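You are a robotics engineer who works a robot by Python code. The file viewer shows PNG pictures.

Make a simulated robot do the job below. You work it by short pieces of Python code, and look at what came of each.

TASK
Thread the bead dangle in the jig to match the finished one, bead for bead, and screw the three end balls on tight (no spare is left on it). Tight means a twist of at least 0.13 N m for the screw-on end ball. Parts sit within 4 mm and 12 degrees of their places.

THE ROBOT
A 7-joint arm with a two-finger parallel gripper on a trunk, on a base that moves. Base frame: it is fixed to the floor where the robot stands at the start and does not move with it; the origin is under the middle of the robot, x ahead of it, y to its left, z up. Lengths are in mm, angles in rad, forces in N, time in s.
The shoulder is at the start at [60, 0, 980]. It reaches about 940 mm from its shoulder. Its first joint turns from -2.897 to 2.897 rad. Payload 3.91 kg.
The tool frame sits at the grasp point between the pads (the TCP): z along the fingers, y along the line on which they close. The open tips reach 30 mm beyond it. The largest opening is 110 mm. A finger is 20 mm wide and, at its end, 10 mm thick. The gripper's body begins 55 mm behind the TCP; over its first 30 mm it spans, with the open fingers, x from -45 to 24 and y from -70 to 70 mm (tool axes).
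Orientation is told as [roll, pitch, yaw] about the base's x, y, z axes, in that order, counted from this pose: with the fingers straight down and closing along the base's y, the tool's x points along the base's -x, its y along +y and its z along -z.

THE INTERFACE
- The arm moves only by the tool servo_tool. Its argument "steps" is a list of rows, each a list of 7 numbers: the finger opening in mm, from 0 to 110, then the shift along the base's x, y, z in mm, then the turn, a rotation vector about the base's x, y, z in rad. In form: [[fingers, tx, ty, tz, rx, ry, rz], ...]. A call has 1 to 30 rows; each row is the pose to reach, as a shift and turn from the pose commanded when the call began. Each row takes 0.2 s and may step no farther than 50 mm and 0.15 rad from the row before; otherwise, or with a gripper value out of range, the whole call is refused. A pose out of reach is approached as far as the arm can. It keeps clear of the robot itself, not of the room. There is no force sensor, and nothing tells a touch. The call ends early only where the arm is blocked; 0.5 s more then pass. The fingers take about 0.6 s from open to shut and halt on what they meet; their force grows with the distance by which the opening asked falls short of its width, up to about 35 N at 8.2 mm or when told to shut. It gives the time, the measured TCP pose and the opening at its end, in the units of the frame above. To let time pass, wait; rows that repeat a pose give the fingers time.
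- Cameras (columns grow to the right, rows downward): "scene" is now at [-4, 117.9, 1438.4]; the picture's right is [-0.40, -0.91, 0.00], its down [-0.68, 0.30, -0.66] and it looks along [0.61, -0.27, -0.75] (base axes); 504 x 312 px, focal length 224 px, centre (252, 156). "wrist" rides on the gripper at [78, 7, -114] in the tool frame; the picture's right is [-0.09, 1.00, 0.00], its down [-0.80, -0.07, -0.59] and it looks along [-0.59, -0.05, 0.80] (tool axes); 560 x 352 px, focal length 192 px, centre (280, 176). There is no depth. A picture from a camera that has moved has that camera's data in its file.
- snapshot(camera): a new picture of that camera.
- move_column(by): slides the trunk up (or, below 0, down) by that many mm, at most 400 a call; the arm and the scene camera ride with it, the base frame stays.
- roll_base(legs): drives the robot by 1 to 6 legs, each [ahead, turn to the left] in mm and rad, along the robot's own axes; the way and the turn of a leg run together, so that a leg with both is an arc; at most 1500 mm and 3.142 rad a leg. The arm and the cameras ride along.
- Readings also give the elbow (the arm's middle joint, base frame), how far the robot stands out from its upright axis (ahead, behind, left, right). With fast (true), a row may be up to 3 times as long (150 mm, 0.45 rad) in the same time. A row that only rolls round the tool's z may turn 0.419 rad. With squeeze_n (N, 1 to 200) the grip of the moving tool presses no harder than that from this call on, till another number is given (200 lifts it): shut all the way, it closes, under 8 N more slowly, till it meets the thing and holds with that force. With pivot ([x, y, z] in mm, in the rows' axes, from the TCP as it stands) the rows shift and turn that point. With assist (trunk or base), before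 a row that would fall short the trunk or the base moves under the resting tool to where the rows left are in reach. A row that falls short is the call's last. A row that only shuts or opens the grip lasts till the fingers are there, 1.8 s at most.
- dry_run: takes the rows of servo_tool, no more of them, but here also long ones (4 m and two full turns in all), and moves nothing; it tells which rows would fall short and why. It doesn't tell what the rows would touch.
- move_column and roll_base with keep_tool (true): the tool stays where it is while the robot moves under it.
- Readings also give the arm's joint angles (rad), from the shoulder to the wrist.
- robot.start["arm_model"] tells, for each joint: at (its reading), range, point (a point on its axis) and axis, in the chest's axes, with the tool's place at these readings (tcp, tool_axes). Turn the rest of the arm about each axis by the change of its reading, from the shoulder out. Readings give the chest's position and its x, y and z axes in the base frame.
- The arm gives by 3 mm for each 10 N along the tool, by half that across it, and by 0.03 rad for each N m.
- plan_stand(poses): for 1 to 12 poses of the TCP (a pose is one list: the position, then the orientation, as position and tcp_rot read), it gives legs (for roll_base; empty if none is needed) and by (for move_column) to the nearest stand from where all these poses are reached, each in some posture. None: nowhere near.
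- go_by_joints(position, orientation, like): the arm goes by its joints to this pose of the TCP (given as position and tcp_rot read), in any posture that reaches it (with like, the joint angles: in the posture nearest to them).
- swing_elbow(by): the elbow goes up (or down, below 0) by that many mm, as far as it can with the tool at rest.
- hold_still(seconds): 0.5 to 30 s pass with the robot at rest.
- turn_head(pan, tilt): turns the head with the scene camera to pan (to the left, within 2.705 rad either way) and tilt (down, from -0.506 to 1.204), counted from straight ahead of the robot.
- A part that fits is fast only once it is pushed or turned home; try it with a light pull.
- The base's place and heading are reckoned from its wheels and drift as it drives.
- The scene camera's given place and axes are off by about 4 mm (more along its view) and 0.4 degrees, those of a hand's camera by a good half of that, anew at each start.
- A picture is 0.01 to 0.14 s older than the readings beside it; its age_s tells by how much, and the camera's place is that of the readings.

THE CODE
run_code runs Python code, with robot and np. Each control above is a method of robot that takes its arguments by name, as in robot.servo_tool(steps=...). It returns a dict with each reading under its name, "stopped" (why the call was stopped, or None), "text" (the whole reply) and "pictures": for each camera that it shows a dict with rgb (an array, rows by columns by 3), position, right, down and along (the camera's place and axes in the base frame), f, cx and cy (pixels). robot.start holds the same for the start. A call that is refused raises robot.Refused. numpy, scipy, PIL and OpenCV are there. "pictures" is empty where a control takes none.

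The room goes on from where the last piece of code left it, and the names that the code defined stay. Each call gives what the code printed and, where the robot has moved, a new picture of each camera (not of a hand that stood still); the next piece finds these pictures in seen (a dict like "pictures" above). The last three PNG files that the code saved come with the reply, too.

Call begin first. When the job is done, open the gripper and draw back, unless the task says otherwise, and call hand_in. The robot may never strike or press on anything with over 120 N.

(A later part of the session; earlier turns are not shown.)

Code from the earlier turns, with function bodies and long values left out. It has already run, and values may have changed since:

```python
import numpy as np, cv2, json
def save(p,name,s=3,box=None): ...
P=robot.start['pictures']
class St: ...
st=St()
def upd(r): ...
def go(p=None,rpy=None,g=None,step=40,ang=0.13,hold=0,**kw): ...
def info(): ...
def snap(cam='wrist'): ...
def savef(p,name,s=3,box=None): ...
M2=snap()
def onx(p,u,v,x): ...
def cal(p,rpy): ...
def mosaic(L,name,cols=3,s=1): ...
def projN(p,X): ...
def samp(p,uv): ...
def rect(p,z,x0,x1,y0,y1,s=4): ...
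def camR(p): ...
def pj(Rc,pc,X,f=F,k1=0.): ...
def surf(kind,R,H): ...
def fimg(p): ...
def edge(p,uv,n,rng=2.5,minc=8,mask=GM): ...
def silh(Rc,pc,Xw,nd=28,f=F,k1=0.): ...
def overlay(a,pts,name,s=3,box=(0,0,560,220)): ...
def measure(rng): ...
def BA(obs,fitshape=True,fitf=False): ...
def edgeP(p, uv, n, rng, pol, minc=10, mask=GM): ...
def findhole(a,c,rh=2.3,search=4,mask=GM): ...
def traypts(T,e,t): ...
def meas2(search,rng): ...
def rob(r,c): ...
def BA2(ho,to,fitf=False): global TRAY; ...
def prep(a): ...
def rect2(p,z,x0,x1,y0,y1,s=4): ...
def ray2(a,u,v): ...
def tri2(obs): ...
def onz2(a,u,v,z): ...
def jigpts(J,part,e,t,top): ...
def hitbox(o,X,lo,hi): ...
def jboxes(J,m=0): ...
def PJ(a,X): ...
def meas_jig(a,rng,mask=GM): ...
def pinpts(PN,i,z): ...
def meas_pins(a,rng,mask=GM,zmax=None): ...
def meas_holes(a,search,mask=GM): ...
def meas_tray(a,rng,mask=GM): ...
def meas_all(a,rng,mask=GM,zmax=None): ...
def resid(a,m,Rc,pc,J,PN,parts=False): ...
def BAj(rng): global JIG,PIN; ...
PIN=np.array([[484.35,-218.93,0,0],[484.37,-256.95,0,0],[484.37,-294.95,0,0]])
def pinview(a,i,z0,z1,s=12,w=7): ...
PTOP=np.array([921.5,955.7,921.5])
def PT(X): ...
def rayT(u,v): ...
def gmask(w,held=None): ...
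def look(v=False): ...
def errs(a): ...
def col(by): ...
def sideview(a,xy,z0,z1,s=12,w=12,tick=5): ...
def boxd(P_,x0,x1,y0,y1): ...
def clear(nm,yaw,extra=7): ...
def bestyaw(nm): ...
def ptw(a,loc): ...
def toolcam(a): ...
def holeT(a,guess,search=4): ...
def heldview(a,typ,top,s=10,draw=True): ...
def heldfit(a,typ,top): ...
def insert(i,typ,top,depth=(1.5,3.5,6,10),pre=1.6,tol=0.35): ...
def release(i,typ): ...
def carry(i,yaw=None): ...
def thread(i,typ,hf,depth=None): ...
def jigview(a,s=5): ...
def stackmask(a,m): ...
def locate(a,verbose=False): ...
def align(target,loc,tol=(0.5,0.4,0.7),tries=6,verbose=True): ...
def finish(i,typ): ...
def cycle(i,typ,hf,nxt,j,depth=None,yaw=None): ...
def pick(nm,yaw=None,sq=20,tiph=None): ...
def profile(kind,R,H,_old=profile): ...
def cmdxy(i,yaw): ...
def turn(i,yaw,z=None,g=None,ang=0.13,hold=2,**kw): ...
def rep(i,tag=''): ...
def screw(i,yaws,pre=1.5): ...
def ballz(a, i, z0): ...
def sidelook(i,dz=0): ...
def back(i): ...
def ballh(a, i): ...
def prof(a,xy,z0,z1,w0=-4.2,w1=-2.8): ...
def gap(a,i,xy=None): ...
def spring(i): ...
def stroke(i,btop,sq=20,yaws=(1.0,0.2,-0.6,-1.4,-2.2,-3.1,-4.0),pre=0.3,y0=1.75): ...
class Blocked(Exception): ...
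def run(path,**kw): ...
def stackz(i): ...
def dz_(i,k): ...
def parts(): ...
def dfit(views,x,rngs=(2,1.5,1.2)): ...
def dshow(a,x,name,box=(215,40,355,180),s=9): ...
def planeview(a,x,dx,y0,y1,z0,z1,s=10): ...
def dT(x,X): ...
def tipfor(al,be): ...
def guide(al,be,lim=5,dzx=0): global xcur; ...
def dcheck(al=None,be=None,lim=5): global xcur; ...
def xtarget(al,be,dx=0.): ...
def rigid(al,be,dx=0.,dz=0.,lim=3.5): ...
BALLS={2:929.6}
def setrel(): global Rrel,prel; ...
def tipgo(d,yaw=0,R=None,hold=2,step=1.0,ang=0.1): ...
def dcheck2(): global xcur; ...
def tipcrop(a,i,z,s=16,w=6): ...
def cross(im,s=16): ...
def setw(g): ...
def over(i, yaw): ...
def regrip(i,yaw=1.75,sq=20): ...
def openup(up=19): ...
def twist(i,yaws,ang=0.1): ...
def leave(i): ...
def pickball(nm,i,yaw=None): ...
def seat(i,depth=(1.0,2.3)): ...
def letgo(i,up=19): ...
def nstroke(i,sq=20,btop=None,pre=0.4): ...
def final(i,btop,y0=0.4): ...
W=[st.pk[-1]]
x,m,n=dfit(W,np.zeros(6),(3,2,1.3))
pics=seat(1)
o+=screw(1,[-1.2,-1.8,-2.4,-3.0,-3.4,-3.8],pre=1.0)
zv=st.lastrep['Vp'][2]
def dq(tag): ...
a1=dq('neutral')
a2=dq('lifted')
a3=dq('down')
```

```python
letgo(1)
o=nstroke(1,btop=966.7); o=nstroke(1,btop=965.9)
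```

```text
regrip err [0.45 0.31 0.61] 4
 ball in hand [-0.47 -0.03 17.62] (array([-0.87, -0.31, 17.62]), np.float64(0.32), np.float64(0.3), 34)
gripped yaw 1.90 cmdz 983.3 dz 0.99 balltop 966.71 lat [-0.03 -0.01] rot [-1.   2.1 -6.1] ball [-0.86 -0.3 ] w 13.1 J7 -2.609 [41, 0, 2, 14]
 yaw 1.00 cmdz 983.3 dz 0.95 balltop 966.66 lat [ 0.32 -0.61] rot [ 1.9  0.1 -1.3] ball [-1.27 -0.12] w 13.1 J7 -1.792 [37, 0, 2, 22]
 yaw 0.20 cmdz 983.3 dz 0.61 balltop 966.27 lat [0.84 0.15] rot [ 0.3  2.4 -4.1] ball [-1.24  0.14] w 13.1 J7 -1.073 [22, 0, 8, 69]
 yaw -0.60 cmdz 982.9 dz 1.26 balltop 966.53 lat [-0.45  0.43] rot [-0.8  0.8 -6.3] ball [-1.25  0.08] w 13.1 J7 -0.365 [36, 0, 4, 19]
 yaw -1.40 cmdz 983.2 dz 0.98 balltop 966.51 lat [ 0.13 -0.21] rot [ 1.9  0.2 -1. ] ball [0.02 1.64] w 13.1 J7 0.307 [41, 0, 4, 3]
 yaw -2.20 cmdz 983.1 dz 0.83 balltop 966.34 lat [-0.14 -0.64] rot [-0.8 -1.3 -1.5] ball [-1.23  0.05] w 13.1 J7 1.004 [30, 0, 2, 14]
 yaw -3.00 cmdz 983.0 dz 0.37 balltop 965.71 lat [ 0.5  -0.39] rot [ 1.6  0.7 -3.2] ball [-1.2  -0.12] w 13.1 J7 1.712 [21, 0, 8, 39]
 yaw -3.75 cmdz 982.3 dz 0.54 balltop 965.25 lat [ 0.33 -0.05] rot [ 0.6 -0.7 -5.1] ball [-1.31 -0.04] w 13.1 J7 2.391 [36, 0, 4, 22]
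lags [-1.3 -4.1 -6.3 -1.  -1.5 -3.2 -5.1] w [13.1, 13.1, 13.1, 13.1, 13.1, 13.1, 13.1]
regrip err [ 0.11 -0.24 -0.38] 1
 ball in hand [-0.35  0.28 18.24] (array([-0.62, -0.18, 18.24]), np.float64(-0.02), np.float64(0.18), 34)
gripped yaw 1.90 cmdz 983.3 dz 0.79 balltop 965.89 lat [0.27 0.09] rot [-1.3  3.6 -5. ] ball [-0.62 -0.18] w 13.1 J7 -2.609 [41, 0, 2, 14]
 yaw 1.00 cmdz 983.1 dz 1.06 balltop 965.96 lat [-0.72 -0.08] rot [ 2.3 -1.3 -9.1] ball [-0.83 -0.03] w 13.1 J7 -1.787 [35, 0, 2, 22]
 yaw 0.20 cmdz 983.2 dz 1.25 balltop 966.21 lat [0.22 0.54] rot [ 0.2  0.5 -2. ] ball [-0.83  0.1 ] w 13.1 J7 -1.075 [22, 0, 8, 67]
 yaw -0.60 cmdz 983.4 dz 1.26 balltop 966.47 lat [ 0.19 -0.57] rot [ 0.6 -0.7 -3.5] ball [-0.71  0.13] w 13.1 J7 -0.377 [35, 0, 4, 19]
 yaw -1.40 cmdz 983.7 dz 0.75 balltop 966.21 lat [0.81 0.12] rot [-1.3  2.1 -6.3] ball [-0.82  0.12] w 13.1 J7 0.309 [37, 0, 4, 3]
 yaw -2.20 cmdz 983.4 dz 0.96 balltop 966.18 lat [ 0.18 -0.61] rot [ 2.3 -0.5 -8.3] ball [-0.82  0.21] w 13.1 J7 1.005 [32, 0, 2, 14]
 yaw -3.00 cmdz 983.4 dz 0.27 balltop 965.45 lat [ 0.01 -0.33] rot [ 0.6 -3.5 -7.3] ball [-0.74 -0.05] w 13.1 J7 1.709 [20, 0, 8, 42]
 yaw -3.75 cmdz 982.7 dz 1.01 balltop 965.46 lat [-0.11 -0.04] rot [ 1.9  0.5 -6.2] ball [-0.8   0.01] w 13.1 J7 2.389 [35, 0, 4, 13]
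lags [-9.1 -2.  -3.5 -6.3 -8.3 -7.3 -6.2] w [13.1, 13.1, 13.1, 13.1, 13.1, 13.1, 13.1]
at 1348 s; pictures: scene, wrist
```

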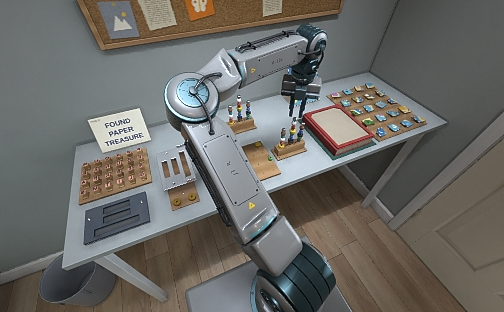

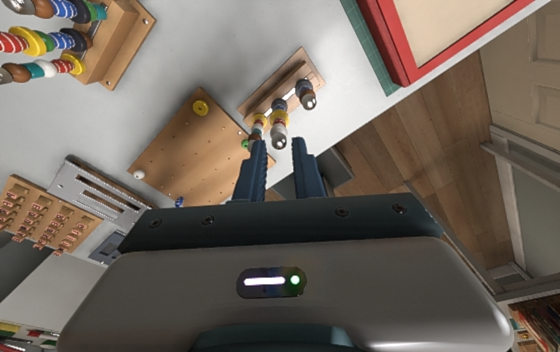

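```python
assert st.held is None and abs(st.w-20)<1.5 and abs(st.btop-965.2)<1.3, (st.w,st.btop)
o=nstroke(1,btop=965.1); o=nstroke(1,btop=964.3)
```

```text
regrip err [-0.1   0.37 -0.24] 1
 ball in hand [-0.1  -0.23 18.32] (array([-0.55, -0.08, 18.32]), np.float64(-0.22), np.float64(0.08), 35)
gripped yaw 1.90 cmdz 982.9 dz 0.53 balltop 965.09 lat [-0.21 -0.06] rot [-2.2  3.1 -1.9] ball [-0.54 -0.08] w 12.9 J7 -2.615 [40, 0, 2, 14]
 yaw 1.00 cmdz 982.4 dz 1.15 balltop 965.23 lat [-0.03  0.13] rot [-1.3  3.1 -6.6] ball [-0.52 -0.03] w 12.9 J7 -1.787 [37, 0, 2, 21]
 yaw 0.20 cmdz 982.6 dz 0.91 balltop 965.15 lat [ 0.03 -0.05] rot [ 4.7  2.3 -4.5] ball [-0.51  0.06] w 12.9 J7 -1.093 [22, 0, 8, 69]
 yaw -0.60 cmdz 982.5 dz 1.17 balltop 965.32 lat [ 0.65 -0.48] rot [ 3.4  1.8 -7.5] ball [-0.46  0.05] w 12.9 J7 -0.387 [36, 0, 4, 19]
 yaw -1.40 cmdz 982.6 dz 1.03 balltop 965.35 lat [ 0.53 -0.24] rot [ 2.9  0.  -2.5] ball None w 12.9 J7 0.302 [41, 0, 4, 2]
 yaw -2.20 cmdz 982.7 dz 0.34 balltop 964.69 lat [0.34 0.06] rot [ 2.3 -1.7 -7.3] ball [-0.57  0.19] w 12.9 J7 0.993 [29, 0, 2, 13]
 yaw -3.00 cmdz 982.0 dz 0.75 balltop 964.44 lat [-0.19 -0.7 ] rot [ 1.7 -5.7 -5.7] ball [-0.4  -0.13] w 12.9 J7 1.703 [18, 0, 8, 38]
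 yaw -3.75 cmdz 981.8 dz 0.86 balltop 964.30 lat [-0.16 -0.39] rot [-0.3 -4.  -5.5] ball [-0.48 -0.08] w 12.9 J7 2.386 [37, 0, 4, 19]
lags [-6.6 -4.5 -7.5 -2.5 -7.3 -5.7 -5.5] w [12.9, 12.9, 12.9, 12.9, 12.9, 12.9, 12.9]
regrip err [-0.23  0.14 -0.68] 5
 ball in hand [ 0.21  0.02 18.72] (array([-0.3 , -0.17, 18.72]), np.float64(-0.21), np.float64(0.05), 36)
gripped yaw 1.90 cmdz 982.5 dz 0.57 balltop 964.31 lat [0.03 0.01] rot [-4.8  2.5 -6.6] ball [-0.29 -0.19] w 13.2 J7 -2.613 [40, 0, 2, 13]
 yaw 1.00 cmdz 982.0 dz 0.67 balltop 963.98 lat [ 0.53 -0.38] rot [-0.7  3.5 -6.7] ball [-0.36 -0.05] w 13.2 J7 -1.792 [37, 0, 2, 21]
 yaw 0.20 cmdz 981.7 dz 1.31 balltop 964.28 lat [ 0.4  -0.05] rot [ 1.   3.4 -7.5] ball [-0.3  -0.05] w 13.2 J7 -1.089 [22, 0, 8, 66]
 yaw -0.60 cmdz 982.0 dz 1.26 balltop 964.54 lat [ 0.67 -0.25] rot [ 3.2  3.3 -1.3] ball [-0.18 -0.04] w 13.2 J7 -0.394 [36, 0, 4, 19]
 yaw -1.40 cmdz 982.3 dz 1.28 balltop 964.82 lat [-0.06 -0.88] rot [ 5.5  0.3 -4.3] ball None w 13.3 J7 0.288 [41, 0, 4, 4]
 yaw -2.20 cmdz 982.5 dz 0.25 balltop 964.07 lat [-0.41  0.05] rot [-2.8  1.9  1.9] ball [-0.11  0.13] w 13.3 J7 0.986 [31, 0, 2, 13]
 yaw -3.00 cmdz 981.8 dz 0.63 balltop 963.69 lat [-1.13 -0.31] rot [-1.8 -1.2 -7. ] ball [ 0.3  -0.14] w 13.2 J7 1.698 [22, 0, 8, 41]
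 yaw -3.75 cmdz 981.4 dz 1.04 balltop 963.74 lat [ 0.17 -0.19] rot [ 0.1 -2.6 -5.4] ball [-0.31 -0.07] w 13.3 J7 2.384 [37, 0, 4, 16]
lags [-6.7 -7.5 -1.3 -4.3  1.9 -7.  -5.4] w [13.2, 13.2, 13.2, 13.3, 13.3, 13.2, 13.3]
at 1411 s; pictures: scene, wrist
```

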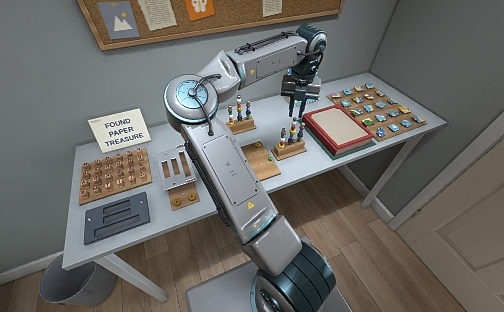

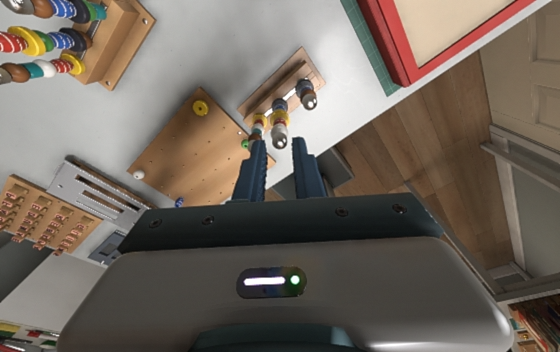

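```python
st.btop=963.7; regrip(1,yaw=1.2,sq=200)
o=twist(1,[1.2-0.3*k for k in range(1,11)]); print('w',[x['w'] for x in o])
openup()
mosaic([heldview(x,'ball',st.top,4) for x in o],'m.png',5)
```

```text
regrip err [0.21 0.2  0.13] 1
 ball in hand [-0.09 -0.07 18.02] (array([-0.56, -0.13, 18.02]), np.float64(-0.24), np.float64(0.06), 38)
gripped yaw 1.20 cmdz 981.2 dz 0.50 balltop 963.70 lat [-0.07  0.03] rot [-1.7  2.2 -6.3] ball [-0.55 -0.14] w 12.9 J7 -1.986 [35, 0, 0, 15]
 yaw 0.90 cmdz 981.2 dz 0.72 balltop 963.93 lat [0.24 0.37] rot [-3.   3.3 -0.4] ball [-0.37 -0.13] w 12.8 J7 -1.716 [36, 0, 2, 21]
 yaw 0.60 cmdz 981.2 dz 0.55 balltop 963.75 lat [0.3  0.15] rot [-1.4  0.9 -2.7] ball [-0.49 -0.06] w 13.0 J7 -1.44 [37, 0, 4, 40]
 yaw 0.30 cmdz 981.2 dz 0.77 balltop 963.97 lat [ 0.19 -0.32] rot [-0.8  1.4  1.6] ball [-1.02 -0.02] w 13.1 J7 -1.187 [23, 0, 8, 68]
 yaw 0.00 cmdz 981.2 dz 0.42 balltop 963.63 lat [-0.37 -0.14] rot [ 1.1  1.5 -3.4] ball [-0.39  0.05] w 13.1 J7 -0.913 [22, 0, 8, 54]
 yaw -0.30 cmdz 981.2 dz 1.07 balltop 964.27 lat [-0.14 -0.43] rot [1.6 1.1 1.1] ball [-0.96  0.01] w 12.5 J7 -0.661 [32, 0, 6, 33]
 yaw -0.60 cmdz 981.2 dz 1.00 balltop 964.21 lat [ 0.65 -0.28] rot [ 1.1 -0.4  0. ] ball [-0.2 -0. ] w 12.7 J7 -0.393 [36, 0, 4, 19]
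 yaw -0.90 cmdz 981.2 dz 0.29 balltop 963.50 lat [-0.   -0.35] rot [ 3.  -0.8 -1.1] ball [-0.67 -0.05] w 12.6 J7 -0.14 [36, 0, 4, 10]
 yaw -1.20 cmdz 981.2 dz 0.90 balltop 964.11 lat [-0.1  -1.19] rot [ 2.8 -3.2  3.7] ball [ 0.18 -0.01] w 12.7 J7 0.108 [42, 0, 4, 5]
 yaw -1.50 cmdz 981.2 dz 0.88 balltop 964.09 lat [ 0.44 -0.84] rot [ 1.9 -3.2 -0.9] ball [-0.48  0.32] w 12.8 J7 0.377 [40, 0, 2, 3]
 yaw -1.80 cmdz 981.2 dz 0.37 balltop 963.57 lat [ 0.31 -0.56] rot [-3.3 -4.3 -8.3] ball [0.54 0.1 ] w 12.6 J7 0.637 [34, 0, 2, 6]
lags [-0.4 -2.7  1.6 -3.4  1.1  0.  -1.1  3.7 -0.9 -8.3]
w [12.8, 13.0, 13.1, 13.1, 12.5, 12.7, 12.6, 12.7, 12.8, 12.6]
at 1438 s; pictures: scene, wrist, m.png
```

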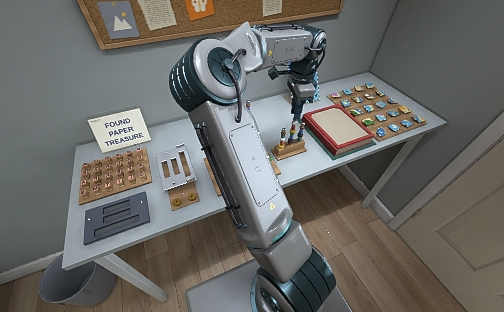

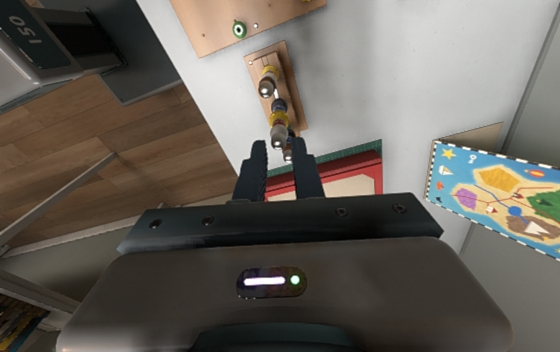

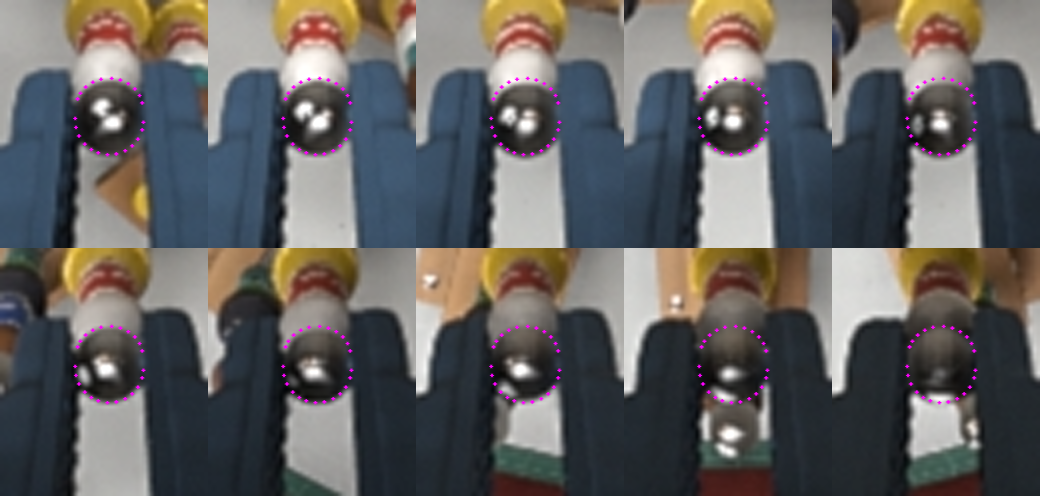

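```python
go([st.p[0],st.p[1],1025],step=15); turn(1,0.0,ang=0.145); st.yaw=None; BALLS[1]=963.8
setw(110)
go([420,-257,1025],[0,-0.4,0])
go([428,-257,950],[0,-0.75,0],step=20,hold=3); a=look(True); FV=a
savef(a,'w2.png',7,(190,30,370,220))
print([gap(a,i) for i in range(3)])
x,m,n=dfit([a],np.zeros(6),(3,2,1.3)); print(np.degrees(x[:3]),x[3:],m,n)
mosaic([sideview(a,PIN[0],890,940),sideview(a,PIN[1],924.2,974.2)[:600],sideview(a,PIN[2],890,940),sideview(M2,(684.6,-170.6),890,940)],'m.png',4,1.2)
```

```text
cmd [ 428. -257.  950.] vis-cmd [ 1.75  0.58 -0.05] rot [ 5.02 -0.43 -1.88] [(46, 0.25), (0, 0), (4, 0.05), (32, 0.16)]
[array([929.79, 916.29, 901.41]), array([963.08, 952.14, 934.25]), array([928.81, 915.77, 900.7 ])]
[-0.28  0.12 -0.45] [ 0.75 -0.8  -0.  ] 0.27548048827936755 430
at 1446 s; pictures: scene, wrist, w2.png, m.png
```

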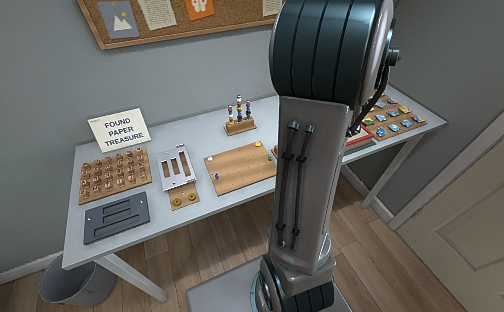

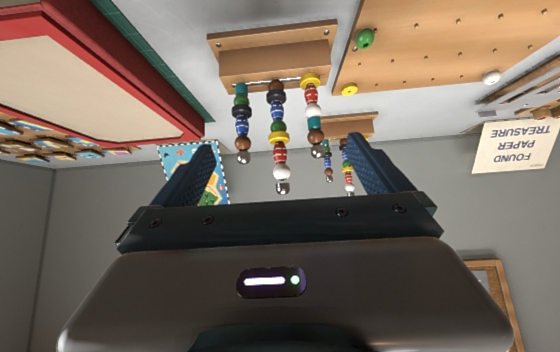

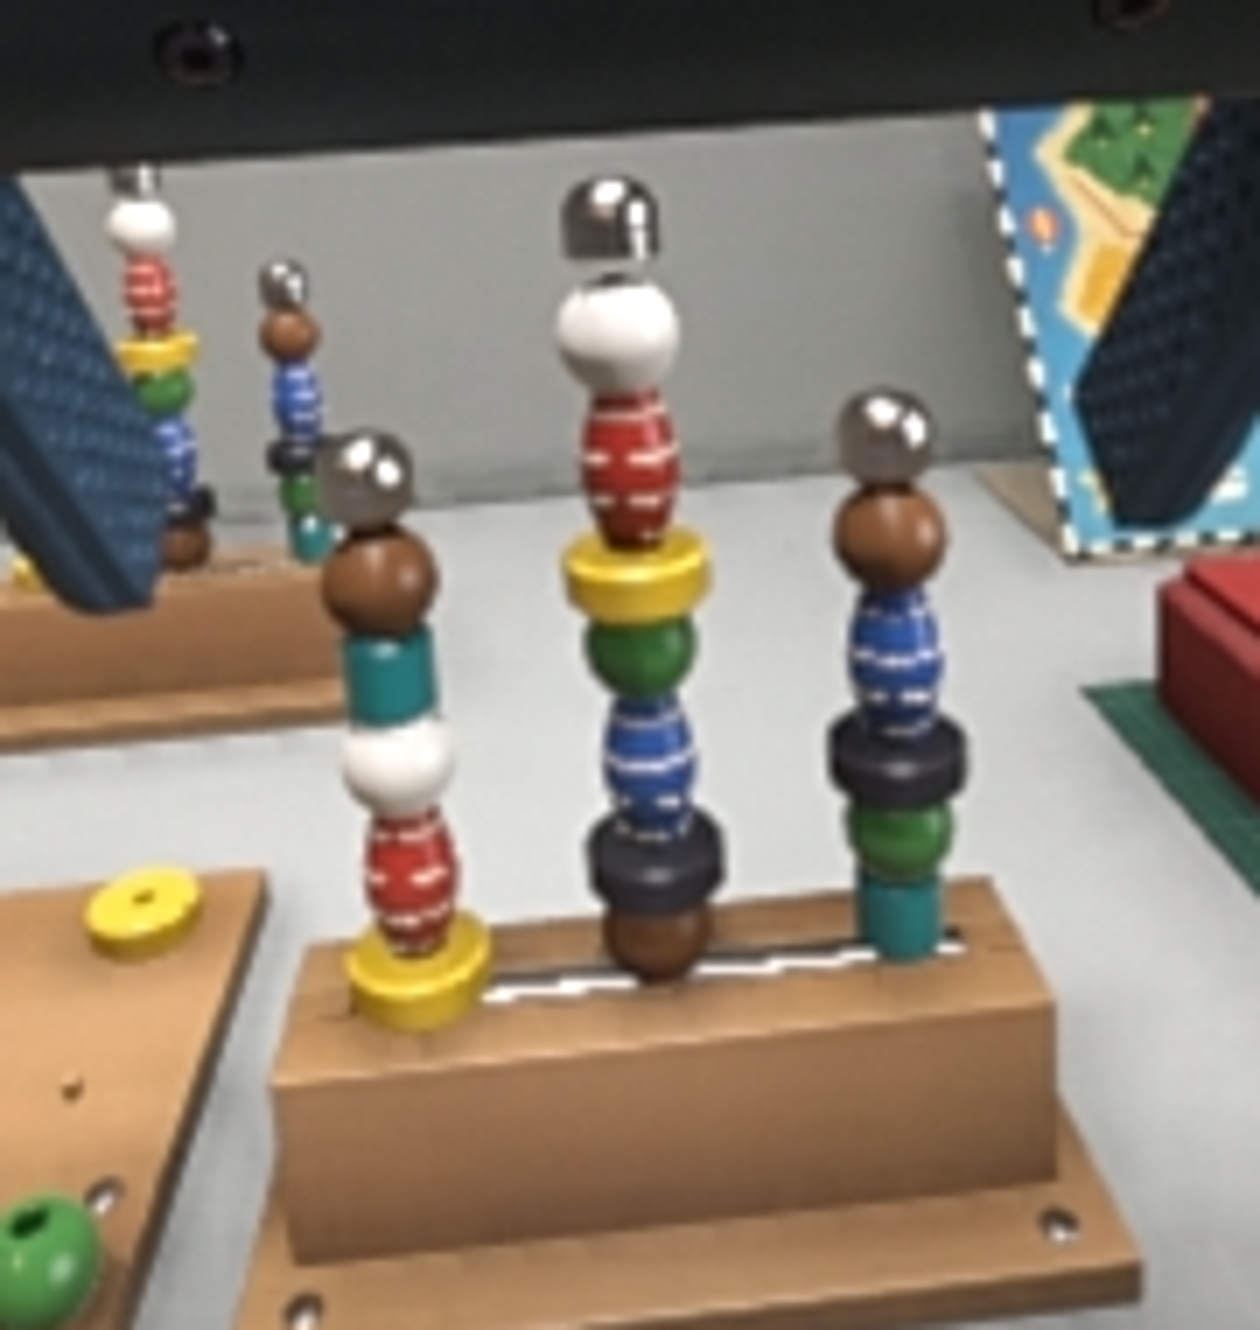

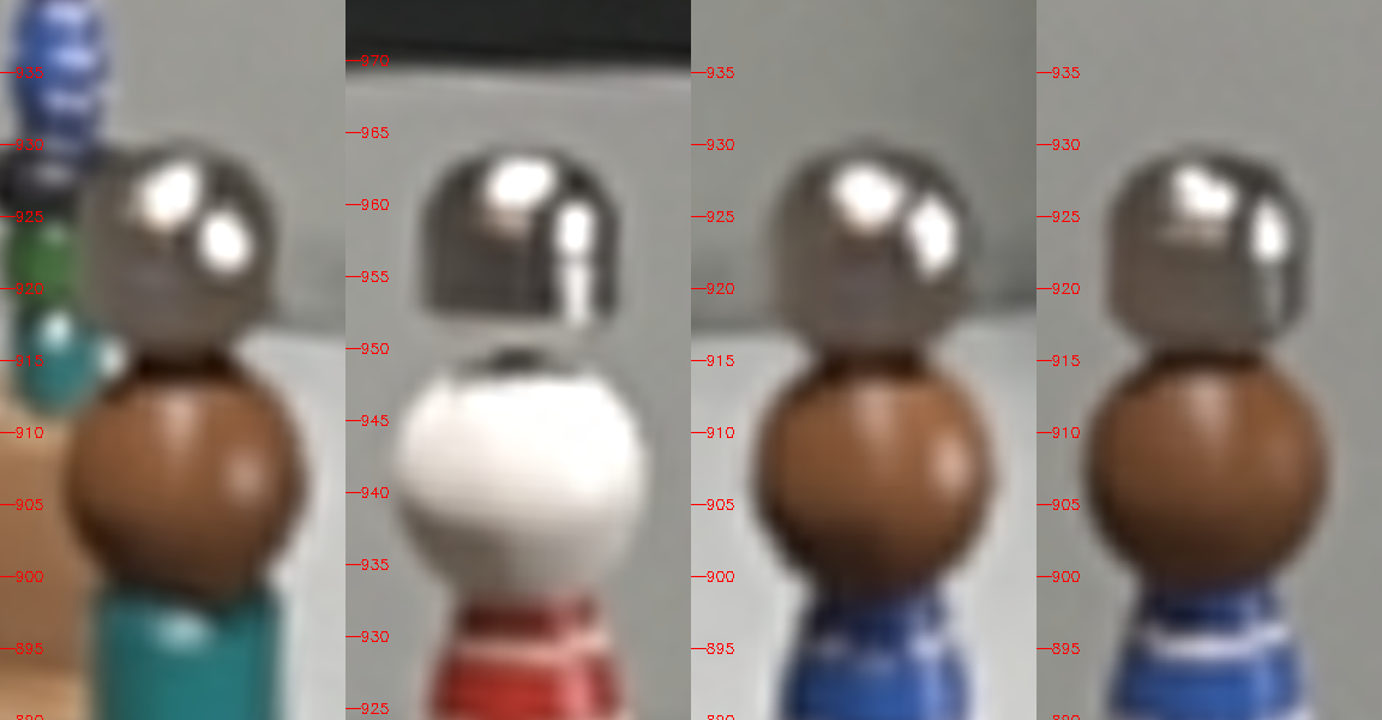

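```python
go([390,-257,1030],[0,-0.45,0],step=25)
go([302.5,-280,1172],[0,0,0],hold=2); upd(robot.hold_still(seconds=2)); info()
s=snap('scene'); w=snap()
mosaic([P['scene']['rgb'][50:260,60:380],s['rgb'][50:260,60:380]],'m.png',1,3.5)
save(w,'w.png',6,(250,90,440,210))
```

```text
t 1451.0 cmd [ 302.5 -280.  1172. ] meas [ 299.9 -279.7 1170.7] rot [0.003, -0.004, -0.005] w 110.1 J [-0.005, -0.08, -0.81, 1.689, -0.054, 1.506, -0.792]
at 1451 s; pictures: scene, wrist, m.png, w.png
```

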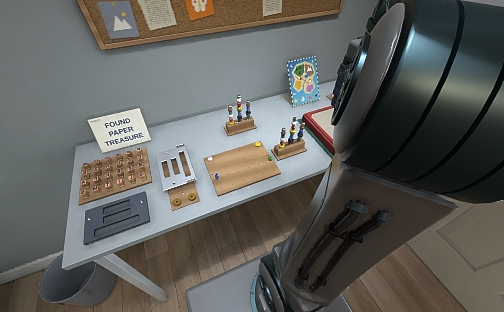

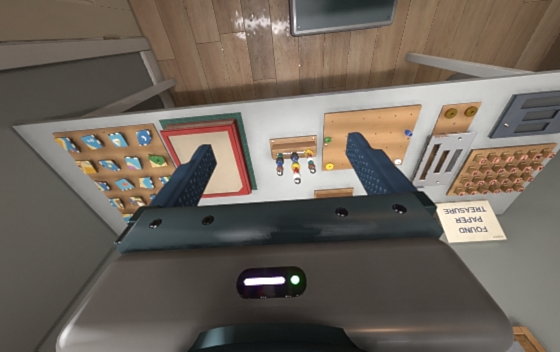

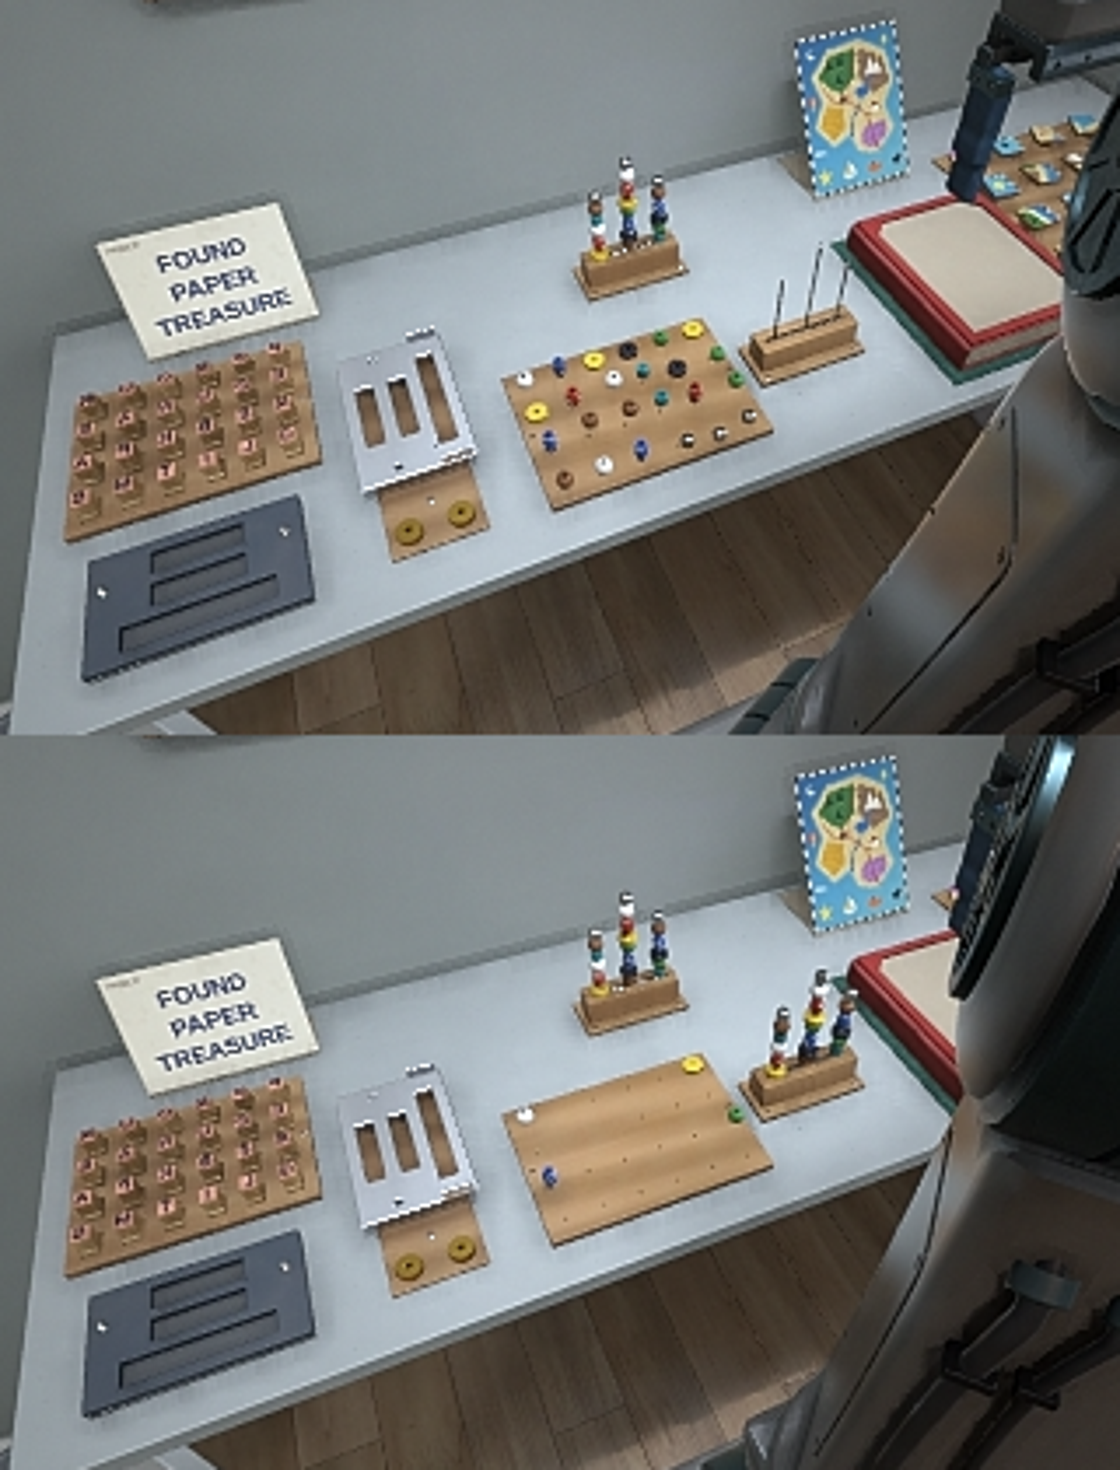

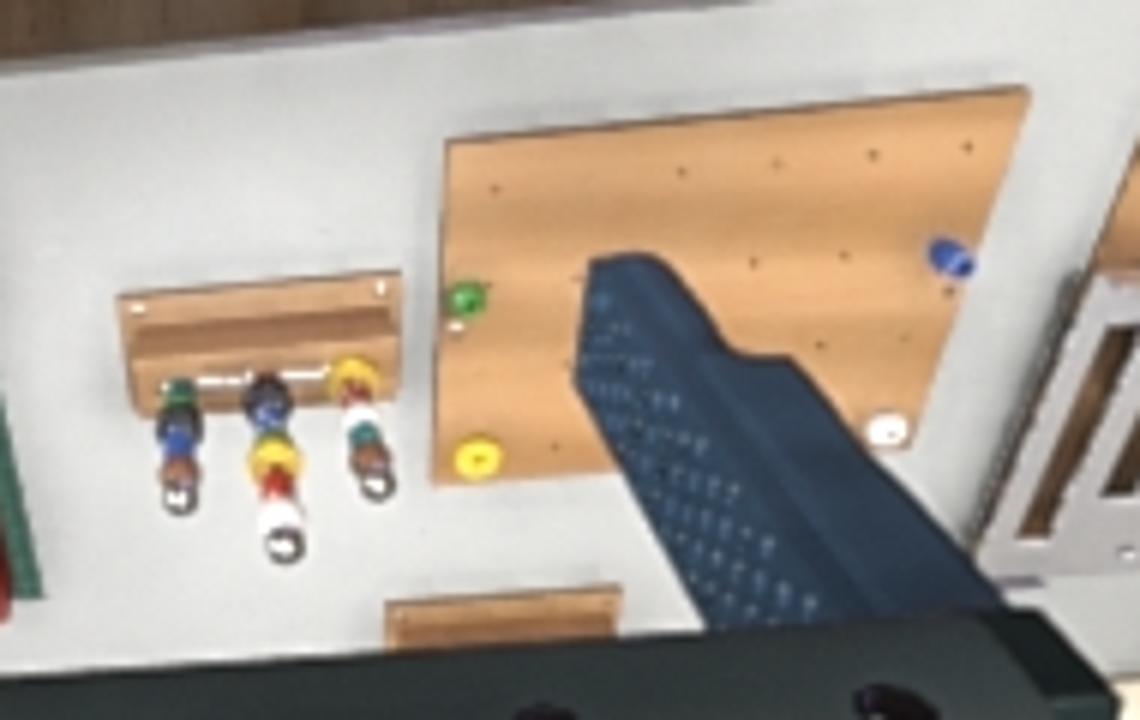

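Request:
hand_in()

```text
Handed in.
```

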